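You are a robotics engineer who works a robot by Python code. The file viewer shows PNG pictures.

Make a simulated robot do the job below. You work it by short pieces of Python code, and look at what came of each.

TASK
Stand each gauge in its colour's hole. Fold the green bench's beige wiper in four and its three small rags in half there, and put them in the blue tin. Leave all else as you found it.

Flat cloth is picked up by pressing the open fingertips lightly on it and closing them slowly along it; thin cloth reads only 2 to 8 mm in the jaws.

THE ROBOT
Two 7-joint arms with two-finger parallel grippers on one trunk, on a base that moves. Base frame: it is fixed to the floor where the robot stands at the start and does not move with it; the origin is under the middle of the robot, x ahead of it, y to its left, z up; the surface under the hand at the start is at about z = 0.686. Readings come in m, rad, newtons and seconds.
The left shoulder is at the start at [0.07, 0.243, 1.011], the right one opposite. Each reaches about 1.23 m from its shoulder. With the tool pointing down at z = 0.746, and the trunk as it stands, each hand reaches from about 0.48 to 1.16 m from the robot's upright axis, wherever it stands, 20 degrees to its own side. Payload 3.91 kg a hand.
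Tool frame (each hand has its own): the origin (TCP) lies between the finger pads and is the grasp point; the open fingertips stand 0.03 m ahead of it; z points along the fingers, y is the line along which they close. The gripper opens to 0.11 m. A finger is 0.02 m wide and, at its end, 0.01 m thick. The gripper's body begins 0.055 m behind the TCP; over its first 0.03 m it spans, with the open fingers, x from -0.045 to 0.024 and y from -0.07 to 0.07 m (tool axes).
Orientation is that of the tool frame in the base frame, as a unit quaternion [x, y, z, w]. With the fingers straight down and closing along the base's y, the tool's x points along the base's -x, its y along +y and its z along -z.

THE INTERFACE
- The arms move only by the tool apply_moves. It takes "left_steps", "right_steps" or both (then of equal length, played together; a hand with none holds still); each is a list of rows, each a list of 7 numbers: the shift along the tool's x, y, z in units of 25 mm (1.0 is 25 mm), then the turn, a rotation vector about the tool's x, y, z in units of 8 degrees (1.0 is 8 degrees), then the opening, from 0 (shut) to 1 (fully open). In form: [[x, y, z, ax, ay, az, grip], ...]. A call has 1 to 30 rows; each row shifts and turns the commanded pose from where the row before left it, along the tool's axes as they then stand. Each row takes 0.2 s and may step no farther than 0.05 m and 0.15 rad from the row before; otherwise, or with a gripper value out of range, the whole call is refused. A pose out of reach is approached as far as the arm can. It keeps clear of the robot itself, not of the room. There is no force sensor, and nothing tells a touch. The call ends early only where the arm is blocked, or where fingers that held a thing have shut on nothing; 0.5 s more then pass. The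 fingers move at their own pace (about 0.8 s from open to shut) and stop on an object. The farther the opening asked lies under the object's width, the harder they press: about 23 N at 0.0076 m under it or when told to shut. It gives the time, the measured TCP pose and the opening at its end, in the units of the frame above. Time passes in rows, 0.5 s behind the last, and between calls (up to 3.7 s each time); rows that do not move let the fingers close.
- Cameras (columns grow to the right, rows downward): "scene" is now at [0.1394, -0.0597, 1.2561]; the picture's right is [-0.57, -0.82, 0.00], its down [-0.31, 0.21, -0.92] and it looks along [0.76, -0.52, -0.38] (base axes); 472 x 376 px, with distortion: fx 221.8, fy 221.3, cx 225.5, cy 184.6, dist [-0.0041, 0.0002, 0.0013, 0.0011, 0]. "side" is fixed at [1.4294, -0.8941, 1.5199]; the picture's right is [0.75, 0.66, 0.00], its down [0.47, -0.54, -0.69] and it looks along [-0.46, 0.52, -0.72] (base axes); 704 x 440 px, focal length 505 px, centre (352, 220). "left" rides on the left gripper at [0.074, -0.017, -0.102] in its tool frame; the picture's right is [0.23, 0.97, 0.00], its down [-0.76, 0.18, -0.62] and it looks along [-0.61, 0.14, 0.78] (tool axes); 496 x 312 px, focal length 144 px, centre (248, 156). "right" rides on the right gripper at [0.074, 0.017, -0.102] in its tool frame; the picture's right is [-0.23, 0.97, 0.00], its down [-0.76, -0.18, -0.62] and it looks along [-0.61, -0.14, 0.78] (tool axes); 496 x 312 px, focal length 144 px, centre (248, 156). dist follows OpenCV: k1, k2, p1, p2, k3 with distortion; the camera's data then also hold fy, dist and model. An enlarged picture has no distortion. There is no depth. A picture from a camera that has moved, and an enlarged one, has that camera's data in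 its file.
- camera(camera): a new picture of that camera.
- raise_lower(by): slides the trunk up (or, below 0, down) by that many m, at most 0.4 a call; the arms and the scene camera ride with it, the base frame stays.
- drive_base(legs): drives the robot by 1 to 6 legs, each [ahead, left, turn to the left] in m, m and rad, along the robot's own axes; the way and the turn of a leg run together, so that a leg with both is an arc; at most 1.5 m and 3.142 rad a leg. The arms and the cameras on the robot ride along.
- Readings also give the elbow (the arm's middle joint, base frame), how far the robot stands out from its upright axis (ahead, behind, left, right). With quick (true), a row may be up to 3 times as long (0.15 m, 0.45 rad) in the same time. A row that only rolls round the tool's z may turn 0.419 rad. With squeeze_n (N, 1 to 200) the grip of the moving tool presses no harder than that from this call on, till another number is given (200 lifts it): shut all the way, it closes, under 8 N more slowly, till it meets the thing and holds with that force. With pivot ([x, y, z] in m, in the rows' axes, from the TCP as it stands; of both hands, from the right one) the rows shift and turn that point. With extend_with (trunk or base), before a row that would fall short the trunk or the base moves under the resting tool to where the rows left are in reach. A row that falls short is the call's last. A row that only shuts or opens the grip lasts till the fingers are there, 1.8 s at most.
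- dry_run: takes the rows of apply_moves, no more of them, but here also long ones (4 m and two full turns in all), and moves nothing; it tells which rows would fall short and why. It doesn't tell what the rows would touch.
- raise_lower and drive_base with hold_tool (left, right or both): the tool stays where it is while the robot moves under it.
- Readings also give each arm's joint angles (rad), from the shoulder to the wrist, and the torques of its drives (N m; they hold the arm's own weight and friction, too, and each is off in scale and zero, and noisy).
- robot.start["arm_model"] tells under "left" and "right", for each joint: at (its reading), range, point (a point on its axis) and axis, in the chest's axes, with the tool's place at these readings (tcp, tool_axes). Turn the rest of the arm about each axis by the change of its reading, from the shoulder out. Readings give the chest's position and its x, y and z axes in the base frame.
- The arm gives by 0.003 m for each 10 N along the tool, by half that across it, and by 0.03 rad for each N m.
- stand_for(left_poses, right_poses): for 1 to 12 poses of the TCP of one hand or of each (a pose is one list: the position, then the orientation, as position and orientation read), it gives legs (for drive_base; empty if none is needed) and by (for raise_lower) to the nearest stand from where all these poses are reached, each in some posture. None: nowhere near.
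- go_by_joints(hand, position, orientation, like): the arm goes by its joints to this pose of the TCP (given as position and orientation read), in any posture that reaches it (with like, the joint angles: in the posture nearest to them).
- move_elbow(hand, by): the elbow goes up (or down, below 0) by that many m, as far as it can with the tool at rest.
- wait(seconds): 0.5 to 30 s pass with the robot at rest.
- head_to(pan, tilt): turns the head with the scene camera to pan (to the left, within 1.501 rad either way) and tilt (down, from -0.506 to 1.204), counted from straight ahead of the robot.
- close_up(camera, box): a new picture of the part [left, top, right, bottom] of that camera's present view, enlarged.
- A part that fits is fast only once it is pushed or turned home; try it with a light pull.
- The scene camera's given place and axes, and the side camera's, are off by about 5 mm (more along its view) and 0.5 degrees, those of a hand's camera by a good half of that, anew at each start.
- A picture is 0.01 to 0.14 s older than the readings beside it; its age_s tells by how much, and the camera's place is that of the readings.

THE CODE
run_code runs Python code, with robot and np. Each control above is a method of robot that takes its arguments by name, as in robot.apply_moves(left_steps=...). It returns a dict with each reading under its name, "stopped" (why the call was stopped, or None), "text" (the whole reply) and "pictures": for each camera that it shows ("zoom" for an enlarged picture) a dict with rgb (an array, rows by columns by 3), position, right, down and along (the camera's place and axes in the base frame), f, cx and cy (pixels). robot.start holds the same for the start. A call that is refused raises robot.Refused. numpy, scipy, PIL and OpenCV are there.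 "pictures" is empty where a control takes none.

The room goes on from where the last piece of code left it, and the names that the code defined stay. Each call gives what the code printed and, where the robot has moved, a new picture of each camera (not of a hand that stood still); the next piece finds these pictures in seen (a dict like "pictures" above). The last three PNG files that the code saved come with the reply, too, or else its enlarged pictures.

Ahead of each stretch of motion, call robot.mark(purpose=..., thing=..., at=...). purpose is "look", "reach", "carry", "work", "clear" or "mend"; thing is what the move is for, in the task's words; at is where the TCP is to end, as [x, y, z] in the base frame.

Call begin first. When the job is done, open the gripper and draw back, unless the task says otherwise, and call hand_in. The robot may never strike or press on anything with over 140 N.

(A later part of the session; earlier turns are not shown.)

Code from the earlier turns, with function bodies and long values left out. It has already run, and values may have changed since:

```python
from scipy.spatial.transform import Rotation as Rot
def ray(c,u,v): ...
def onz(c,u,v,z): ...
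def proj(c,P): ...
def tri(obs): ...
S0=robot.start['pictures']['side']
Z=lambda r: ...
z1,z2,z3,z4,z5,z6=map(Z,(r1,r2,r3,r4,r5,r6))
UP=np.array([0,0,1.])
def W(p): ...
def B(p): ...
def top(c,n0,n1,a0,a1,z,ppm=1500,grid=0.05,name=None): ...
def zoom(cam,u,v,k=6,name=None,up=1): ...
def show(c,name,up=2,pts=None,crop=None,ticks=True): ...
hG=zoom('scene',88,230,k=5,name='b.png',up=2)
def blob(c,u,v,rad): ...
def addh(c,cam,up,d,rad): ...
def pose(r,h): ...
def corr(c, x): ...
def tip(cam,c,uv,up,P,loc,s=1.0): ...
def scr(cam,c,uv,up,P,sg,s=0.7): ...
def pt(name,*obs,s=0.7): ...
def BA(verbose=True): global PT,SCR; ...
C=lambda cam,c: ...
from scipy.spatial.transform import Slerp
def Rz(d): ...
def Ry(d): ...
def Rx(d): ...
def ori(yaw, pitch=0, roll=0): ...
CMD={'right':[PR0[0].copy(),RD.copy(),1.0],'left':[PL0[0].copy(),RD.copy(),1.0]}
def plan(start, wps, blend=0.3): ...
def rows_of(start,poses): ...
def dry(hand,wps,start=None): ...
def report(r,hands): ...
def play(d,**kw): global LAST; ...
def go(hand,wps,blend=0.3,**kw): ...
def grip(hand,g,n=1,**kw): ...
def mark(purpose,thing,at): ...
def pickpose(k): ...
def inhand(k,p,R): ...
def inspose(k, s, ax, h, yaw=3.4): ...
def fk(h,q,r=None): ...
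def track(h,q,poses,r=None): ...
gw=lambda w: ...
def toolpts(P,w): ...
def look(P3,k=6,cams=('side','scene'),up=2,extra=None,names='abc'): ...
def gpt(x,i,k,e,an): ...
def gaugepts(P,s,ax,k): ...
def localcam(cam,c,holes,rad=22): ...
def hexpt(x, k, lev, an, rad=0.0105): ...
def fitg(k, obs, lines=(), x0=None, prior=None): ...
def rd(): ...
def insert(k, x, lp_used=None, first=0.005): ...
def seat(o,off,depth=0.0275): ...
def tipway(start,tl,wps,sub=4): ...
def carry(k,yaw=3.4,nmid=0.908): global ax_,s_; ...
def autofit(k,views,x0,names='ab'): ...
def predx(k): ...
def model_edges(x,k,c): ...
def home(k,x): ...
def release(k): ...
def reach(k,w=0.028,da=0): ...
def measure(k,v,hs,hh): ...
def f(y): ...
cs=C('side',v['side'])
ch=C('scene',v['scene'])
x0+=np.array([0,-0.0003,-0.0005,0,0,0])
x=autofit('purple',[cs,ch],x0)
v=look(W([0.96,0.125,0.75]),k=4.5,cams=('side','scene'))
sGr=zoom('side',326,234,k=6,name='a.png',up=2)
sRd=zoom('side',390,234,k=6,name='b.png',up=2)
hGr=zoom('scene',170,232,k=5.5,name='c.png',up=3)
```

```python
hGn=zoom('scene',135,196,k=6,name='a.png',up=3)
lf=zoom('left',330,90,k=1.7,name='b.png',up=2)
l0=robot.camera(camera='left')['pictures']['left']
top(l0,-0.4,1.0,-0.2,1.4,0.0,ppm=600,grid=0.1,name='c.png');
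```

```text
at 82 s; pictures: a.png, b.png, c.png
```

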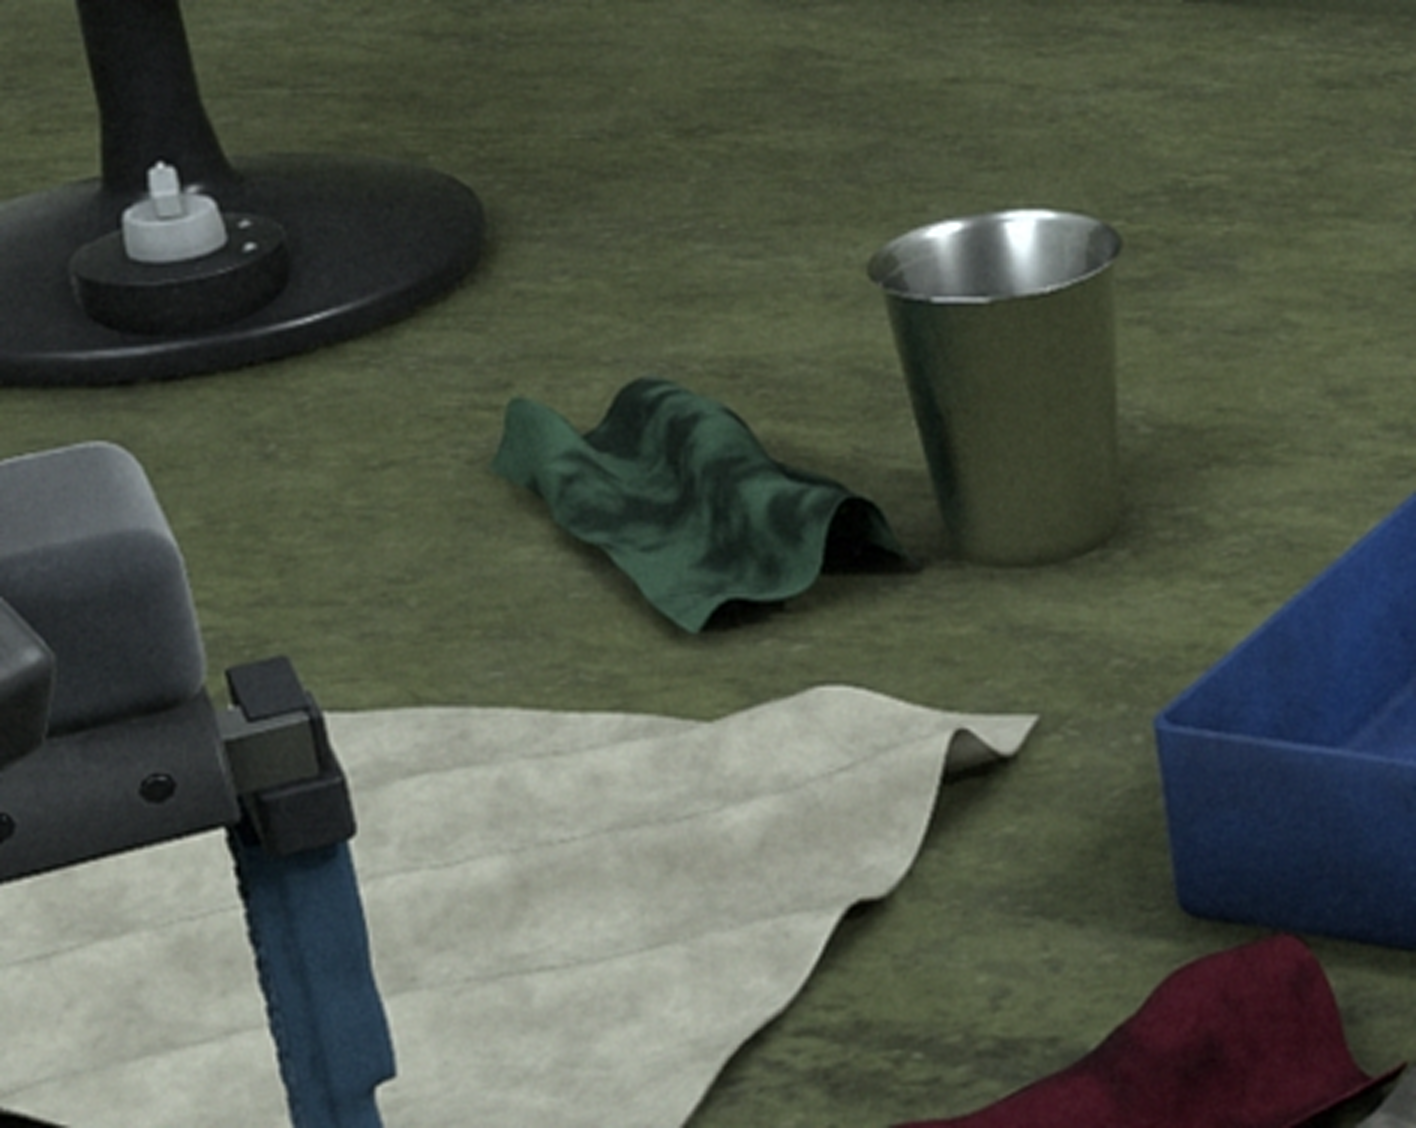

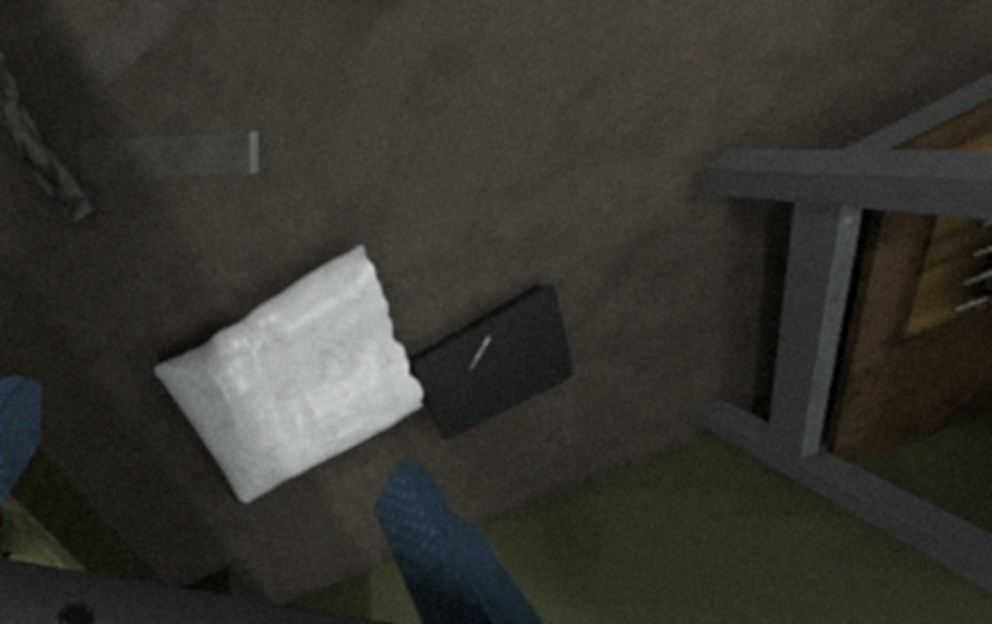

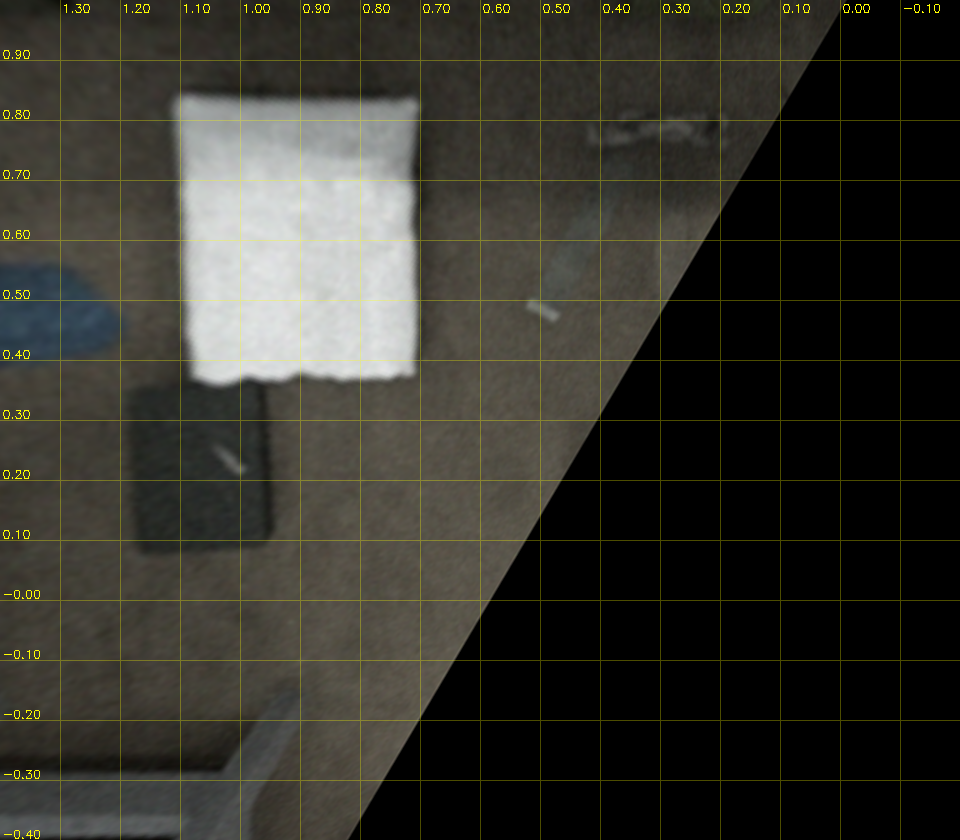

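```python
def T2(name,*obs):
    P,e=tri([(C(cam,c),u/up,v/up) for cam,c,(u,v),up in obs]);print(name,B(P),round(e[0]*1000,1));return B(P)
def Z1(name,cam,c,uv,up,z=0.687):
    P=B(onz(C(cam,c),uv[0]/up,uv[1]/up,z));print(name,P);return P
T2('grey NL',('side',sGr,(1086,189),2),('scene',hGr,(566,664),3))
T2('grey NR',('side',sGr,(298,255),2),('scene',hGr,(1077,826),3))
T2('grey FR',('side',sGr,(221,831),2),('scene',hGr,(1352,435),3))
T2('grey Nridge',('side',sGr,(757,111),2),('scene',hGr,(762,693),3))
T2('grey Nridge2',('side',sGr,(415,138),2),('scene',hGr,(1038,776),3))
Z1('grey FL?','scene',hGr,(925,332),3,0.70)
T2('red FR',('side',sRd,(344,654),2),('scene',hGr,(768,423),3))
T2('red NL',('side',sRd,(1046,176),2),('scene',hGr,(41,634),3))
T2('red NR',('side',sRd,(660,93),2),('scene',hGr,(204,759),3))
T2('red Nridge',('side',sRd,(957,70),2),('scene',hGr,(57,585),3))
T2('red Fridge',('side',sRd,(560,693),2),('scene',hGr,(655,307),3))
T2('green a',('side',z4,(210,92),1),('scene',hGn,(697,632),3))
T2('green b',('side',z4,(573,262),1),('scene',hGn,(490,468),3))
Z1('green c','side',z4,(538,387),1);Z1('green d','scene',hGn,(921,571),3)
T2('green ridge far',('side',z4,(560,345),1),('scene',hGn,(648,378),3))
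T2('cup top',('side',z4,(194,174),1),('scene',hGn,(995,256),3))
Z1('cup rim','side',z4,(283,185),1,0.775)
for p_ in [(100,380),(485,215),(170,230)]: Z1('fan base','scene',hGn,p_,3,0.69)
for nm,p_ in dict(NR=(1086,-1),).items(): pass
T2('tin NL',('side',sRd,(965,782),2),('scene',hGr,(540,114),3))
T2('tin NR',('side',sGr,(260,757),2),('scene',hGr,(1330,228),3))
for p_ in [(288,261),(413,263),(418,341),(277,338)]: Z1('tin rim','side',S0,p_,1,0.741)
for nm,p_,z in [('NR',(83,131),.688),('FR',(173,405),.688),('FL',(528,330),.688),('NL',(400,72),.70)]: Z1('wiper '+nm,'side',z3,p_,1,z)
Z1('wiper NL head','scene',hG,(370,358),2,0.688)
print(robot.start['pictures']['scene']['position'])
```

```text
grey NL [0.8233 0.457  0.7016] 0.0
grey NR [0.8122 0.3125 0.6832] 9.6
grey FR [0.969  0.2963 0.6953] 0.0
grey Nridge [0.8087 0.396  0.7124] 2.2
grey Nridge2 [0.804  0.3278 0.7026] 0.4
grey FL? [0.9895 0.4278 0.7   ]
red FR [0.9384 0.4539 0.6986] 0.1
red NL [0.8186 0.5983 0.6937] 0.1
red NR [0.7851 0.5295 0.6898] 3.9
red Nridge [0.8097 0.5817 0.7162] 1.9
red Fridge [0.9621 0.493  0.7159] 2.9
green a [1.1306 0.7704 0.6917] 0.4
green b [1.2341 0.9155 0.6897] 3.8
green c [1.2912 0.8783 0.687 ]
green d [1.192  0.7299 0.687 ]
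green ridge far [1.2814 0.883  0.7052] 3.1
cup top [1.2281 0.7105 0.7833] 0.2
cup rim [1.2307 0.7526 0.775 ]
fan base [1.2699 1.089  0.69  ]
fan base [1.4435 1.0557 0.69  ]
fan base [1.4046 1.1648 0.69  ]
tin NL [1.0115 0.5522 0.7459] 0.5
tin NR [0.9939 0.3082 0.7452] 0.3
tin rim [0.9911 0.3068 0.741 ]
tin rim [1.008  0.5557 0.741 ]
tin rim [1.183  0.5414 0.741 ]
tin rim [1.1653 0.2945 0.741 ]
wiper NR [0.8774 0.6261 0.688 ]
wiper FR [1.1081 0.6445 0.688 ]
wiper FL [1.0631 0.8831 0.688 ]
wiper NL [0.8409 0.8642 0.7   ]
wiper NL head [0.8358 0.8661 0.688 ]
[ 0.1394 -0.0597  1.2561]
at 82 s; pictures: none, as the robot has not moved
```

```python
p,R,g=CMD['right']
end=W([0.58,0.21,0.89])
mark('clear','purple gauge',end)
r=go('right',[(p+W([-0.01,0.02,0.045]),R,g,0.15),(end,ori(75,0),gw(0.036),0.22)],blend=0.5)
mark('reach','beige wiper',W([0.9,0.64,0.89]))
r=robot.drive_base(legs=[[0.4555,0.119,-0.3665]]);print(r['text'])
LAST=r
mark('look','wiper and rags',r['right_position'])
r=robot.head_to(pan=-0.12,tilt=0.72);LAST=r
for h in CMD:
    CMD[h][:2]=pose(r,h);print(h,B(CMD[h][0]),B(r[h+'_elbow']),B(CMD[h][1].T))
print(B([*r['robot x, y, heading'][:2],0]),np.degrees(r['robot x, y, heading'][2])+46)
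```

```text
right B [0.5769 0.2106 0.8912] err mm [-3.123   0.5647  1.2   ] rot err deg [-0.1128 -0.1994  0.1839] w 0.0353 elbow [ 0.6454 -0.2242  1.334 ] q [-0.508, 2.337, 0.483, 2.334, 1.969, -1.025, 0.524]
t 84.9 stopped None chest [0.0094, -0.0017, 1.0103]
time_s: 90.0
left_position: [1.1615, -0.2966, 0.9042]
left_orientation: [0.187, 0.982, 0.001, -0.001]
left_width: 0.11
left_joint angles: [1.597, 0.396, -1.435, 1.679, 1.604, -1.71, 1.286]
left_joint torques: [51.05, -1.54, 23.08, 3.07, 0.6, 0.72, 0.43]
left_elbow: [1.162, 0.204, 1.03]
right_position: [0.8818, -0.4232, 0.8912]
right_orientation: [-0.065, 0.998, 0.0, 0.0]
right_width: 0.0353
right_joint angles: [-0.51, 2.335, 0.483, 2.332, 1.972, -1.025, 0.52]
right_joint torques: [30.67, 17.29, 12.09, -5.79, 0.01, -0.14, -0.04]
right_elbow: [0.506, -0.652, 1.333]
trunk travel left (down, up): [-0.456, 0.484]
robot x, y, heading: [0.4663, 0.0335, -0.38]
stands out: [0.82, 0.27, 0.5, 0.72]
chest position: [0.4745, 0.0253, 1.0104]
chest axes: [[0.93, -0.3675, -0.0091], [0.3676, 0.93, 0.0019], [0.0078, -0.0051, 1.0]]
head pan, tilt: [-0.6, 0.382]
right [0.9164 0.3402 0.8915] [ 0.8198 -0.0897  1.333 ] [[-0.5939 -0.8046  0.    ]
 [-0.8046  0.5939  0.    ]
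 [ 0.      0.     -1.    ]]
left [1.0197 0.6294 0.9046] [0.6604 0.9776 1.03  ] [[-0.9104 -0.4137  0.0004]
 [-0.4137  0.9104  0.002 ]
 [-0.0012  0.0016 -1.    ]]
[0.2997 0.3586 0.    ] 24.227603785028716
at 91 s; pictures: scene, right, left, side
```

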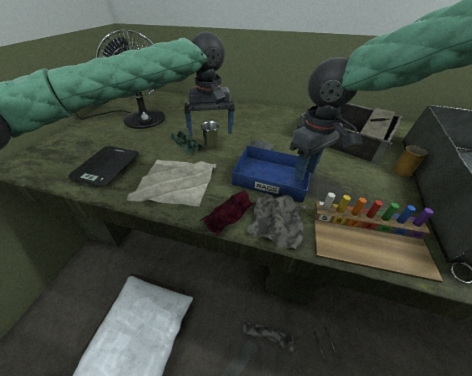

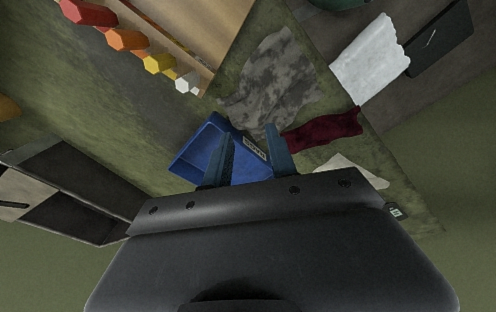

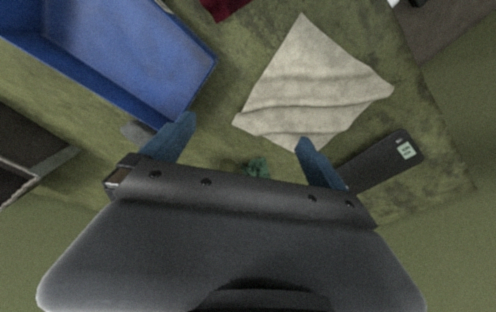

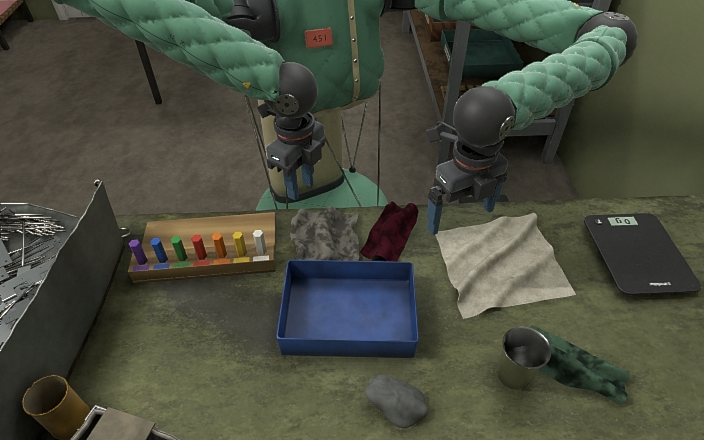

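```python
PRa=pose(LAST,'right');PLa=pose(LAST,'left')
ex=toolpts(PRa,LAST['right_width'])+toolpts(PLa,0.11)
c=zoom('side',390,180,k=2.8);show(c,'a.png',2,proj(C('side',c),np.array(ex)))
wc=W(np.array([[0.8774,0.6261,0.688],[1.1081,0.6445,0.688],[1.0631,0.8831,0.688],[0.8358,0.8661,0.688]]))
hW=zoom('scene',173,180,k=4.5);show(hW,'b.png',3,proj(C('scene',hW),wc))
hT=zoom('scene',300,205,k=2.4);show(hT,'c.png',3,proj(C('scene',hT),np.array([PT[n] for n in('blkFL','blkBL','brdFL')]+list(W([[0.8233,0.457,0.7016],[0.969,0.2963,0.6953],[0.9384,0.4539,0.6986],[0.8186,0.5983,0.6937]])))))
```

```text
at 91 s; pictures: a.png, b.png, c.png
```

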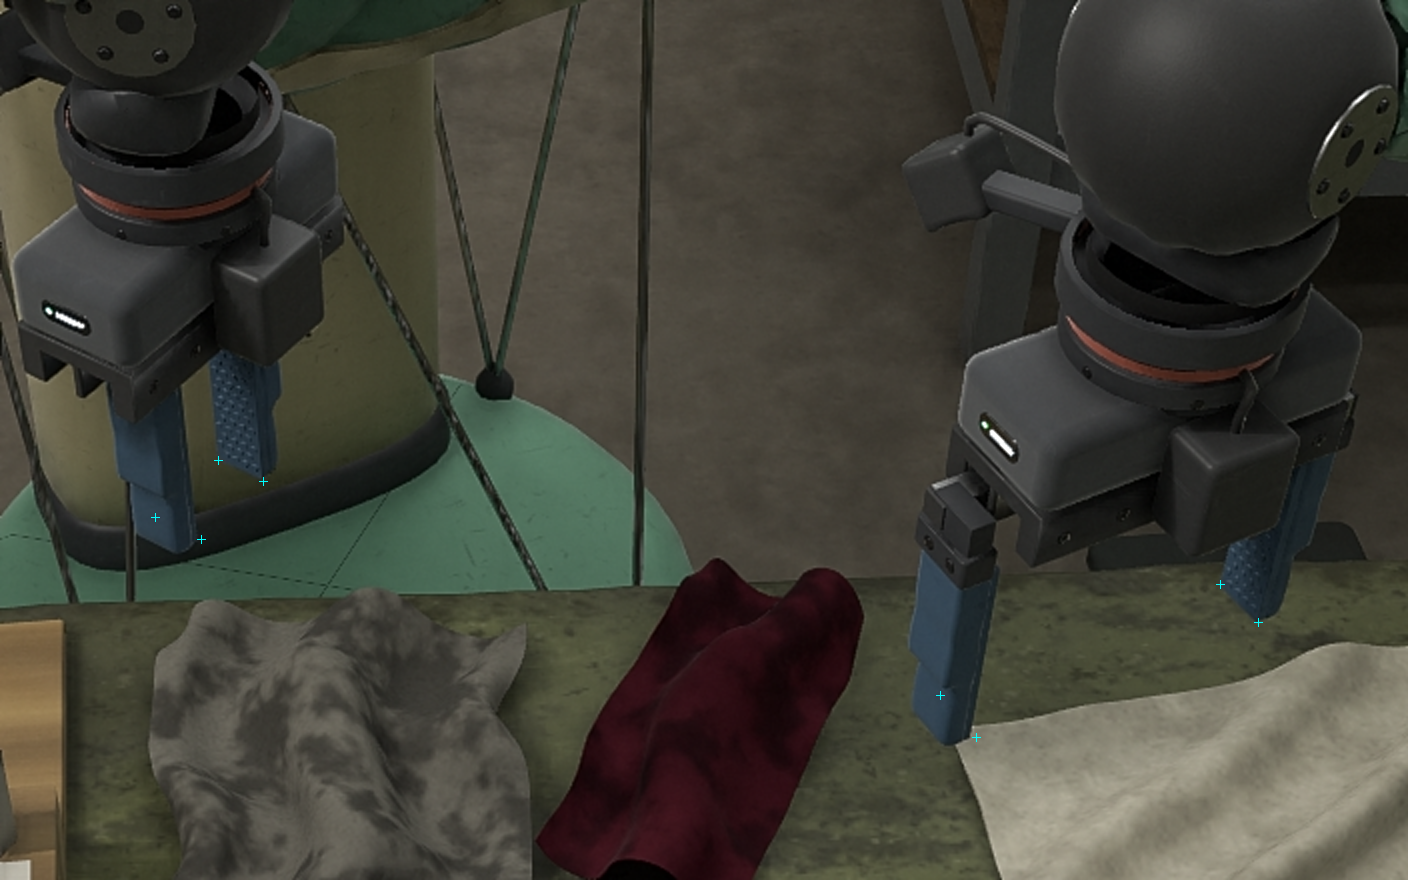

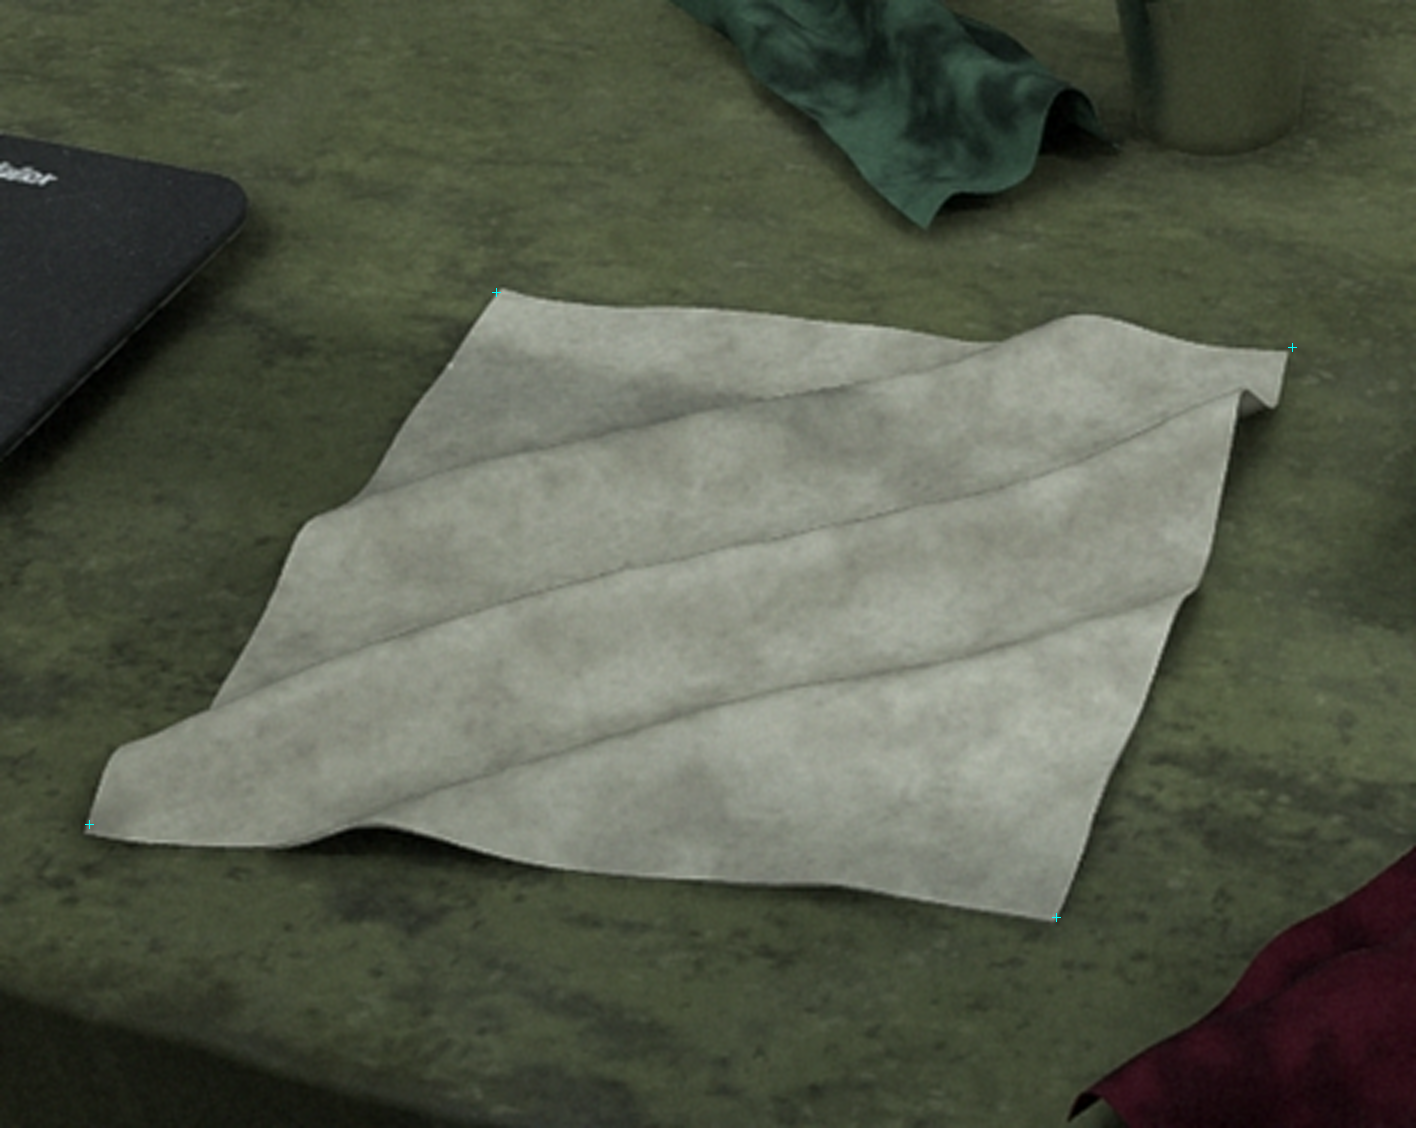

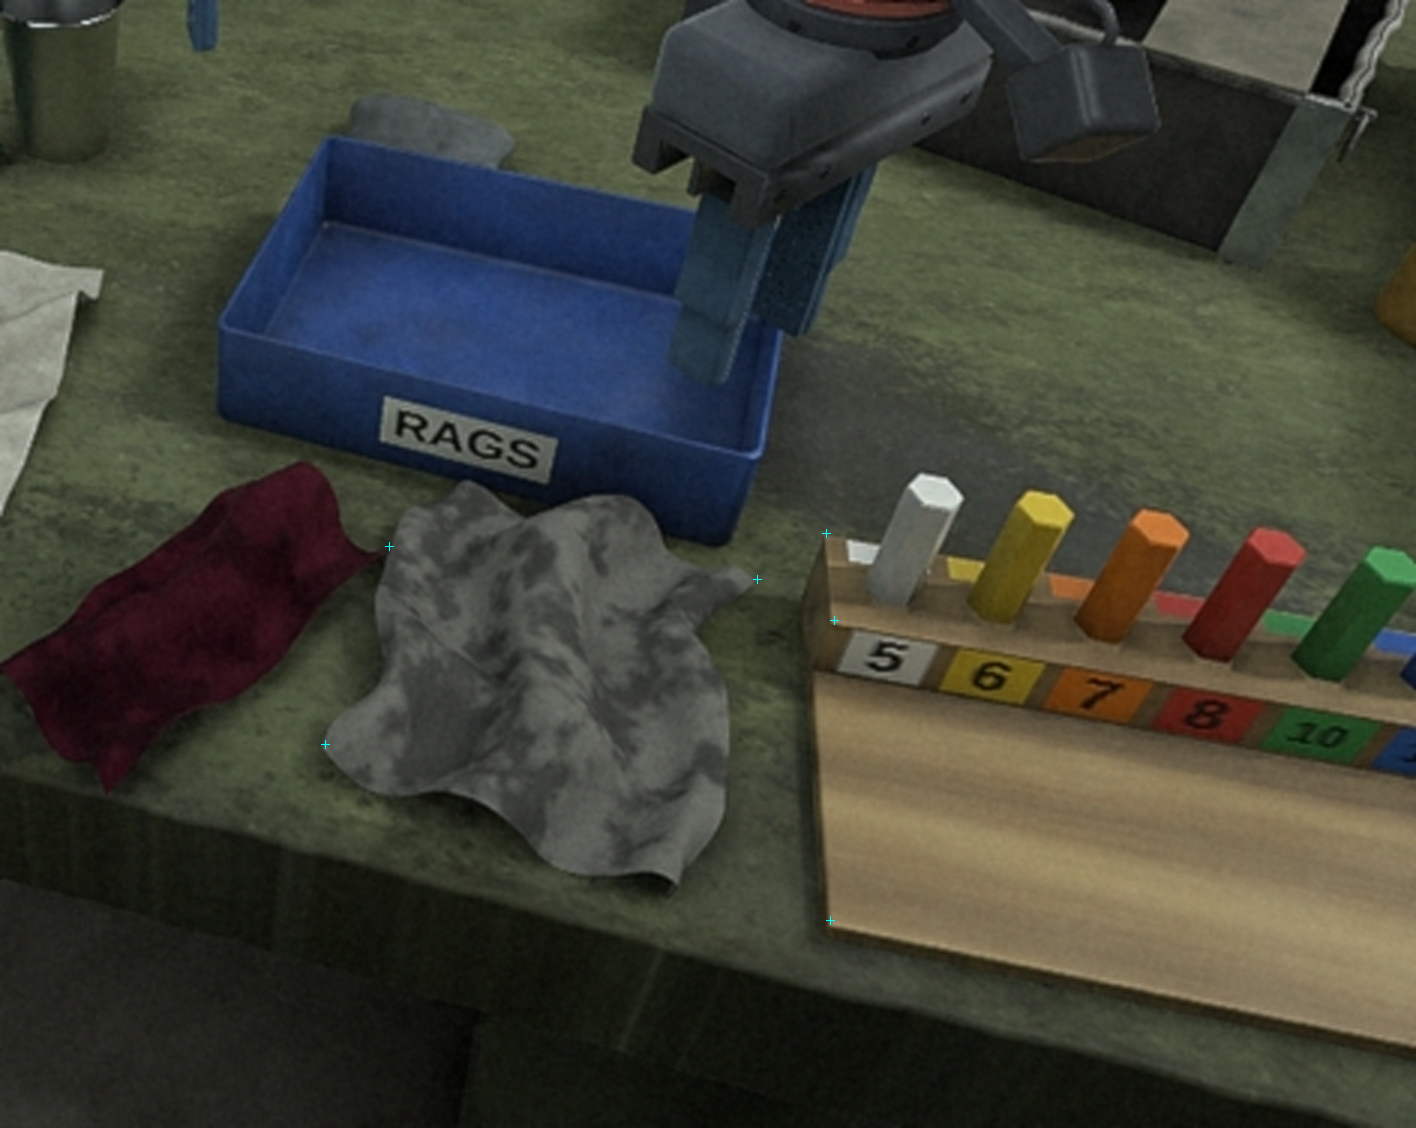

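```python
def plan2(wl,blend=0.3,wm=0.68):
    # wl: list of ({hand:(p,R,g)},vmax)
    hs=list(wl[0][0]);cur={h:CMD[h] for h in hs};W2={h:[] for h in hs}
    for d,vm in wl:
        T=0.2
        for h in hs: T=max(T,np.linalg.norm(d[h][0]-cur[h][0])/vm,Rot.from_matrix(cur[h][1].T@d[h][1]).magnitude()/wm)
        for h in hs:
            ds=np.linalg.norm(d[h][0]-cur[h][0]);an=Rot.from_matrix(cur[h][1].T@d[h][1]).magnitude()
            W2[h].append((*d[h],T));cur[h]=d[h]
    out={}
    for h in hs:
        P=np.array([CMD[h][0]]+[w[0] for w in W2[h]]);Rs=[CMD[h][1]]+[w[1] for w in W2[h]];g=[CMD[h][2]]+[w[2] for w in W2[h]]
        T=np.cumsum([0]+[w[3] for w in W2[h]]);n=int(np.ceil(T[-1]/0.2-1e-6));T=T*n*0.2/T[-1];sl=Slerp(T,Rot.from_matrix(Rs));o=[]
        for k in range(1,n+1):
            t=min(k*0.2,T[-1]);hh=min(blend/2,t,T[-1]-t);ts=np.clip(t+np.linspace(-hh,hh,7),0,T[-1])
            o.append((np.array([np.interp(ts,T,P[:,j]).mean() for j in range(3)]),sl(ts).mean().as_matrix(),float(np.interp(t,T,g))))
        out[h]=o
    return out
def go2(wl,blend=0.3,**kw): return play(plan2(wl,blend),**kw)
def drysteps(d):
    r=robot.dry_run(**{h+'_steps':rows_of(CMD[h],v) for h,v in d.items()});print(r['text']);return r
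ZT=0.716
RR,RL=ori(97),ori(-83)
pR=W([0.900,0.649,ZT]);pL=W([0.860,0.849,ZT]);g0=gw(0.036)
d=plan2([({'right':(pR+UP*0.07,RR,g0),'left':(pL+UP*0.07,RL,g0)},0.2),({'right':(pR+UP*0.022,RR,g0),'left':(pL+UP*0.022,RL,g0)},0.08)],0.4)
r=drysteps(d)
assert 'every row' in r['text']
mark('reach','beige wiper',pR)
r=play(d);print(r['right_joint torques'],r['left_joint torques'])
ex=toolpts(pose(r,'right'),0.036)+toolpts(pose(r,'left'),0.036)
v=look(W([0.92,0.75,0.70]),k=3.6,extra=ex)
```

```text
right hand would fall short: row 11, 12, 13, 14, 15, 16, 17 (row 11: joint 1, 2 at its end (1 is at the shoulder); short by 0.022 m and 0.052 rad; another posture of the arm reaches the last pose; with extend_with the robot looks for a place from which the rows are in reach)
Traceback (most recent call last):
  File "code44", line 28, in <module>
    assert 'every row' in r['text']
           ^^^^^^^^^^^^^^^^^^^^^^^^
AssertionError
at 91 s; pictures: scene, side
```

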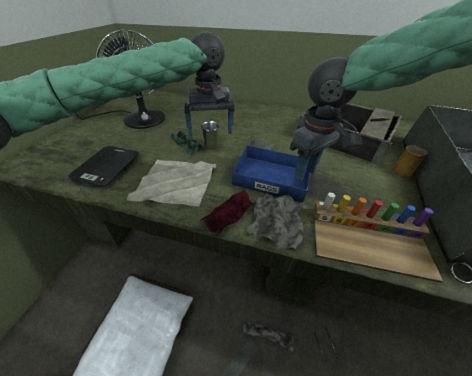

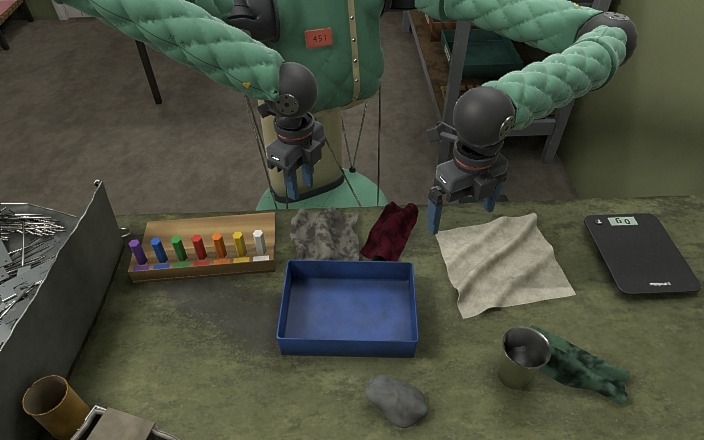

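```python
qn=np.array(LAST['right_joint angles'])
tgt=(pR+UP*0.13,RR)
for seed in ([1.6,0.4,-1.43,1.68,1.6,-1.7,1.0],[2.0,0.6,-1.8,1.9,1.6,-1.5,1.0],[1.0,0.6,-0.8,1.9,1.2,-1.9,1.0]):
    st=fk('right',seed);o=track('right',seed,plan((st[0],st[1],0),[(*tgt,0,0.1)]));q=o[-1][0]
    print(q.round(2),round(o[-1][2],4),'elbow',B(o[-1][1][2][3]))
    for t in np.linspace(0,1,9):
        f_=fk('right',qn+(q-qn)*t);print('   ',B(f_[0]).round(2),B(f_[1][:,2]).round(2),'el',B(f_[2][3]).round(2))
```

```text
[ 1.52  0.5  -1.46  1.94  1.56 -1.66  0.17] 0.0 elbow [1.0076 0.1621 0.9917]
    [0.91 0.34 0.9 ] [ 0.01 -0.   -1.  ] el [ 0.82 -0.09  1.33]
    [0.97 0.23 0.92] [ 0.06  0.08 -1.  ] el [ 0.75 -0.21  1.28]
    [0.99 0.16 0.9 ] [ 0.05  0.19 -0.98] el [ 0.71 -0.29  1.18]
    [1.   0.15 0.86] [-0.01  0.31 -0.95] el [ 0.71 -0.31  1.05]
    [1.01 0.21 0.81] [-0.1   0.4  -0.91] el [ 0.76 -0.29  0.94]
    [1.01 0.31 0.79] [-0.2   0.42 -0.89] el [ 0.83 -0.21  0.87]
    [0.99 0.44 0.79] [-0.25  0.34 -0.9 ] el [ 0.91 -0.1   0.85]
    [0.95 0.56 0.82] [-0.2   0.19 -0.96] el [0.98 0.03 0.9 ]
    [0.9  0.65 0.85] [-0.  0. -1.] el [1.01 0.16 0.99]
[ 1.79  0.49 -1.78  1.94  1.72 -1.41  0.15] 0.0 elbow [0.9986 0.1642 1.1123]
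    [0.91 0.34 0.9 ] [ 0.01 -0.   -1.  ] el [ 0.82 -0.09  1.33]
    [0.97 0.23 0.92] [ 0.06  0.11 -0.99] el [ 0.75 -0.21  1.28]
    [0.99 0.17 0.9 ] [ 0.05  0.26 -0.96] el [ 0.7  -0.29  1.17]
    [1.   0.17 0.85] [-0.01  0.42 -0.91] el [ 0.71 -0.31  1.05]
    [1.01 0.24 0.81] [-0.12  0.52 -0.85] el [ 0.77 -0.28  0.95]
    [1.   0.36 0.8 ] [-0.23  0.52 -0.82] el [ 0.85 -0.2   0.89]
    [0.97 0.49 0.81] [-0.3   0.42 -0.86] el [ 0.94 -0.08  0.91]
    [0.92 0.59 0.83] [-0.23  0.23 -0.94] el [0.99 0.04 0.99]
    [0.9  0.65 0.85] [-0.  0. -1.] el [1.   0.16 1.11]
[ 1.21  0.42 -1.11  1.94  1.36 -1.97  0.14] 0.0 elbow [0.9829 0.1915 0.8506]
    [0.91 0.34 0.9 ] [ 0.01 -0.   -1.  ] el [ 0.82 -0.09  1.33]
    [0.97 0.24 0.92] [ 0.06  0.05 -1.  ] el [ 0.76 -0.21  1.27]
    [0.99 0.16 0.9 ] [ 0.05  0.13 -0.99] el [ 0.72 -0.28  1.17]
    [1.01 0.14 0.85] [-0.01  0.22 -0.98] el [ 0.72 -0.31  1.04]
    [1.01 0.18 0.8 ] [-0.09  0.29 -0.95] el [ 0.75 -0.28  0.92]
    [1.01 0.27 0.77] [-0.17  0.3  -0.94] el [ 0.81 -0.21  0.83]
    [1.   0.4  0.77] [-0.22  0.25 -0.94] el [ 0.88 -0.09  0.78]
    [0.96 0.53 0.8 ] [-0.17  0.14 -0.98] el [0.95 0.05 0.79]
    [0.9  0.65 0.85] [-0.  0. -1.] el [0.98 0.19 0.85]
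at 91 s; pictures: none, as the robot has not moved
```

```python
def turned(P,deg):
    c=np.array([*LAST['robot x, y, heading'][:2],0]);Q=Rz(-deg)
    return (c+Q@(P[0]-c),Q@P[1],P[2])
pathR=[(pR+UP*0.07,RR,g0),(pR,RR,g0),(W([0.85,0.635,0.75]),RR,g0),(W([0.98,0.65,0.82]),RR,g0),(W([1.08,0.66,0.73]),RR,g0),(W([1.14,0.665,0.73]),RR,g0),(W([1.14,0.665,0.80]),RR,g0)]
pathL=[(pL+UP*0.07,RL,g0),(pL,RL,g0),(W([0.81,0.85,0.75]),RL,g0),(W([0.94,0.86,0.82]),RL,g0),(W([1.04,0.87,0.73]),RL,g0),(W([1.10,0.875,0.73]),RL,g0),(W([1.10,0.875,0.80]),RL,g0)]
for deg in (14,18,22,26):
    print(deg);drysteps({'right':[turned(P,deg) for P in pathR],'left':[turned(P,deg) for P in pathL]})
```

```text
14
every row is in reach
18
every row is in reach
22
every row is in reach
26
every row is in reach
at 91 s; pictures: scene, side
```

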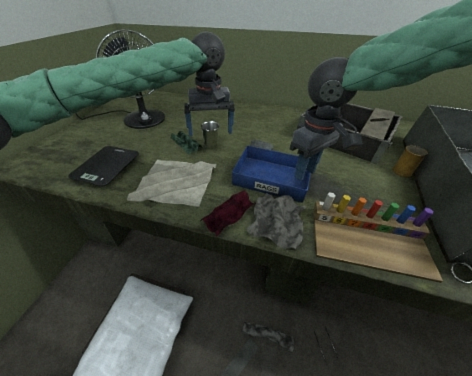

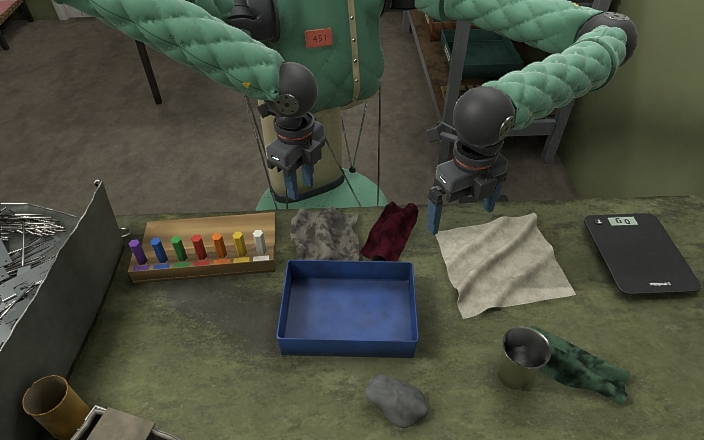

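```python
def drive(legs,**kw):
    global LAST
    r=robot.drive_base(legs=legs,**kw);LAST=r
    for h in CMD: CMD[h][:2]=pose(r,h)
    print('base',B([*r['robot x, y, heading'][:2],0]),np.degrees(r['robot x, y, heading'][2])+46,r['stopped'],B(CMD['right'][0]),B(CMD['left'][0]));return r
mark('reach','beige wiper',pR)
drive([[0,0,np.radians(18)]])
d=plan2([({'right':(pR+UP*0.07,RR,g0),'left':(pL+UP*0.07,RL,g0)},0.2),({'right':(pR+UP*0.022,RR,g0),'left':(pL+UP*0.022,RL,g0)},0.08)],0.4)
r=drysteps(d)
assert 'every row' in r['text']
r=play(d);print(r['right_joint torques'],r['left_joint torques'])
ex=toolpts(pose(r,'right'),0.036)+toolpts(pose(r,'left'),0.036)
v=look(W([0.92,0.75,0.70]),k=3.6,extra=ex)
```

```text
base [0.2979 0.3537 0.    ] 42.61954900872814 None [0.8919 0.531  0.8913] [0.9    0.8378 0.9048]
every row is in reach
right B [0.8996 0.6501 0.7382] err mm [-0.3853  1.145   0.2   ] rot err deg [-0.0364 -0.1087 -0.0733] w 0.0353 elbow [1.0154 0.2539 1.223 ] q [-1.004, 2.475, 0.707, 2.138, 1.717, -0.944, 0.283]
left B [0.8589 0.8502 0.7398] err mm [-1.1477  1.2116  1.8   ] rot err deg [ 0.181  -0.1814  0.0795] w 0.0362 elbow [0.4069 1.0749 0.947 ] q [1.442, 0.478, -1.545, 1.777, 1.438, -1.557, -0.892]
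t 98.0 stopped None chest [0.4767, 0.0286, 1.0094]
[42.22, 7.05, 13.16, -2.5, -0.12, 0.03, -0.03] [48.42, -1.42, 22.88, 5.48, 0.53, 0.69, 0.39]
at 98 s; pictures: scene, right, left, side, a.png, b.png
```

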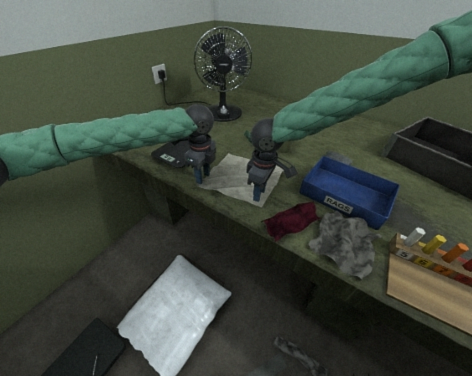

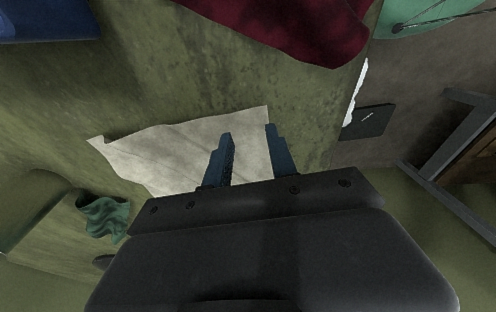

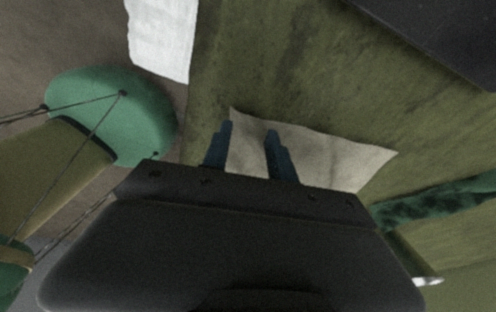

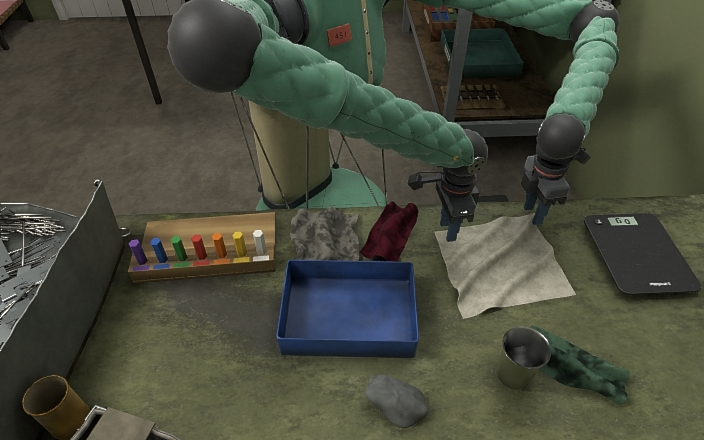

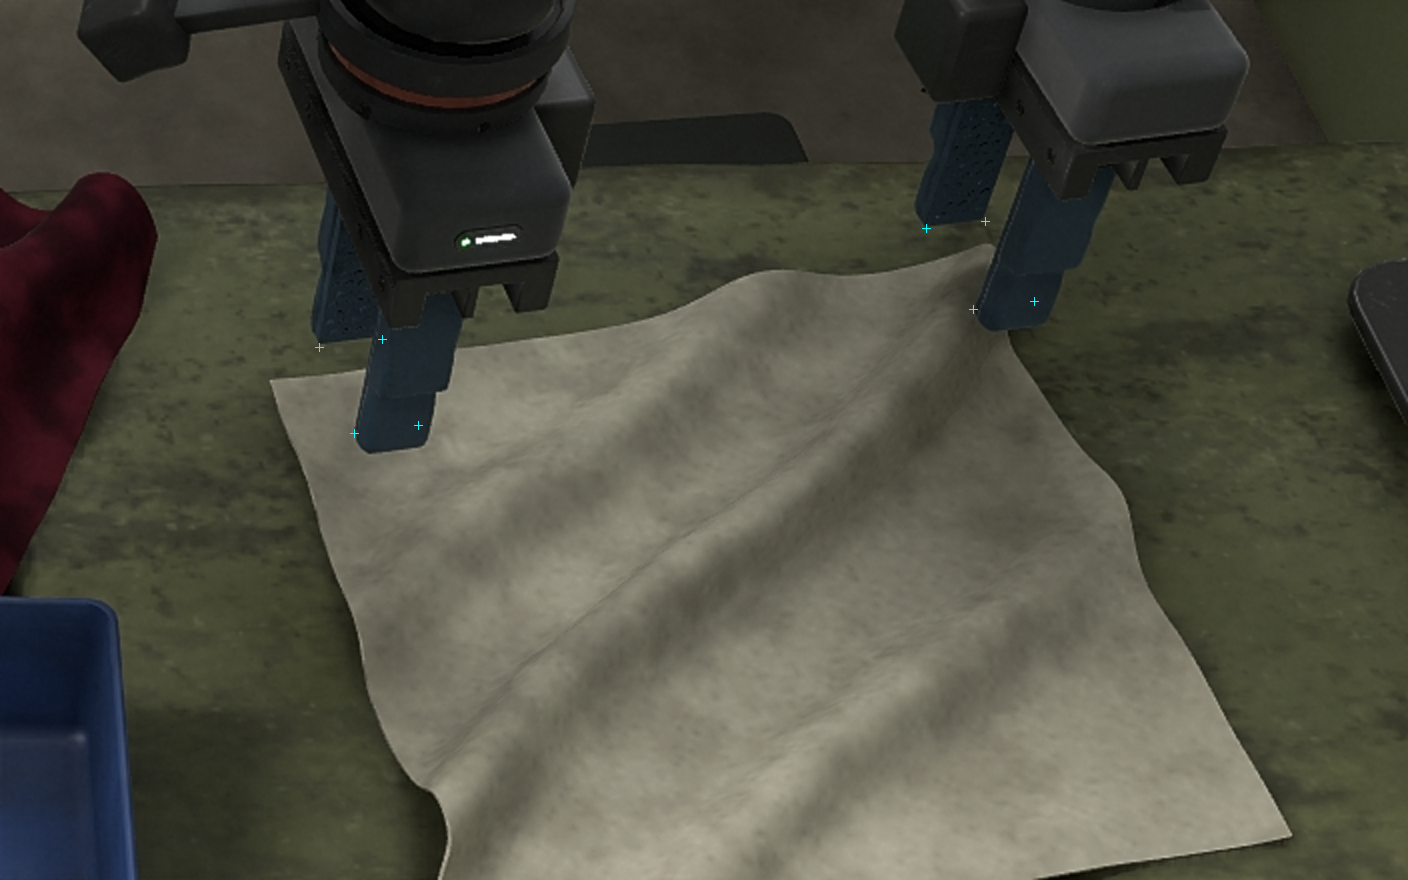

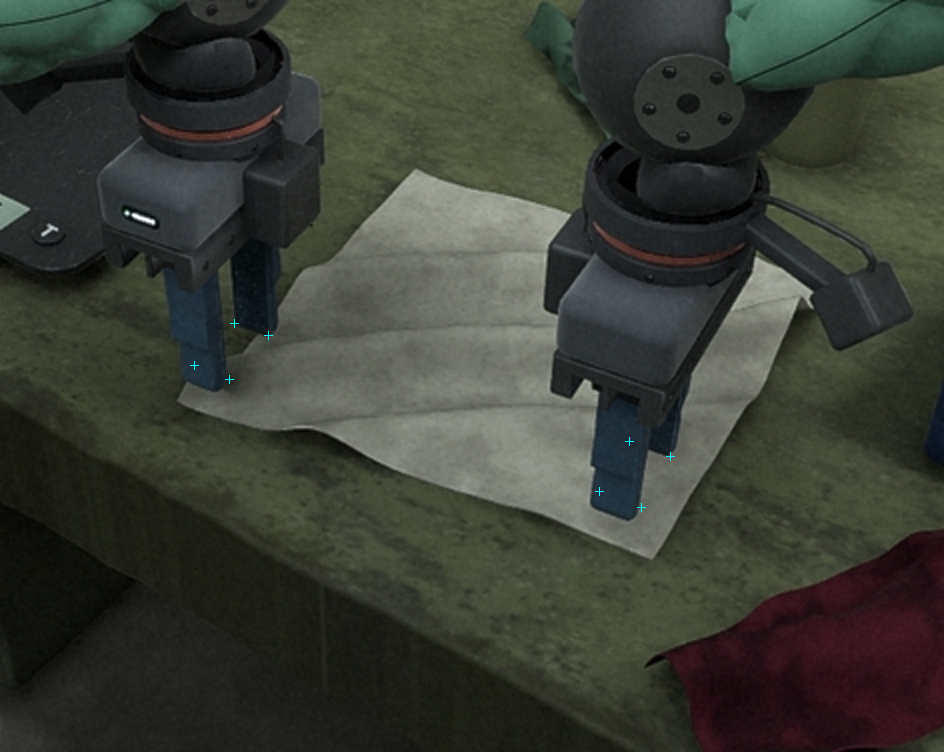

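```python
t0={h:np.array(LAST[h+'_joint torques']) for h in CMD}
def force(h,tq0,r=None):
    r=r or LAST;p,Q,pts,axs=fk(h,r[h+'_joint angles'],r);J=np.cross(axs,p+Q[:,2]*0.03-pts)
    return B(-np.linalg.lstsq(J,np.array(r[h+'_joint torques'])-tq0,rcond=None)[0])
pR=W([0.9005,0.648,0.7155]);pL=W([0.861,0.847,0.7142])
r=go2([({'right':(pR+UP*0.005,RR,g0),'left':(pL+UP*0.005,RL,g0)},0.045),({'right':(pR,RR,g0),'left':(pL,RL,g0)},0.015)],0.1)
for h in CMD: print(h,force(h,t0[h]),np.array(r[h+'_joint torques'])-t0[h])
v=look(W([0.92,0.75,0.70]),k=3.6)
zoom('right',248,135,k=3,name='c.png',up=2);
```

```text
right B [0.8998 0.6493 0.7174] err mm [-0.7291  1.299   1.9   ] rot err deg [-0.0364 -0.1087 -0.0733] w 0.0353 elbow [1.0194 0.2639 1.214 ] q [-1.033, 2.485, 0.691, 2.129, 1.682, -0.918, 0.3]
left B [0.8595 0.8482 0.7184] err mm [-1.4756  1.1724  4.2   ] rot err deg [ 0.2534 -0.3265  0.0795] w 0.036 elbow [0.4084 1.0736 0.939 ] q [1.426, 0.473, -1.567, 1.768, 1.417, -1.531, -0.892]
t 99.2 stopped None chest [0.4761, 0.0287, 1.0104]
right [0.1327 0.554  3.5073] [-2.05  0.08 -1.65  0.47  0.19  0.01 -0.07]
left [-0.9662 -0.131   5.0918] [-3.33 -0.03 -2.2  -0.74 -0.03 -0.11  0.  ]
at 99 s; pictures: scene, right, left, side, a.png, b.png, c.png
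```

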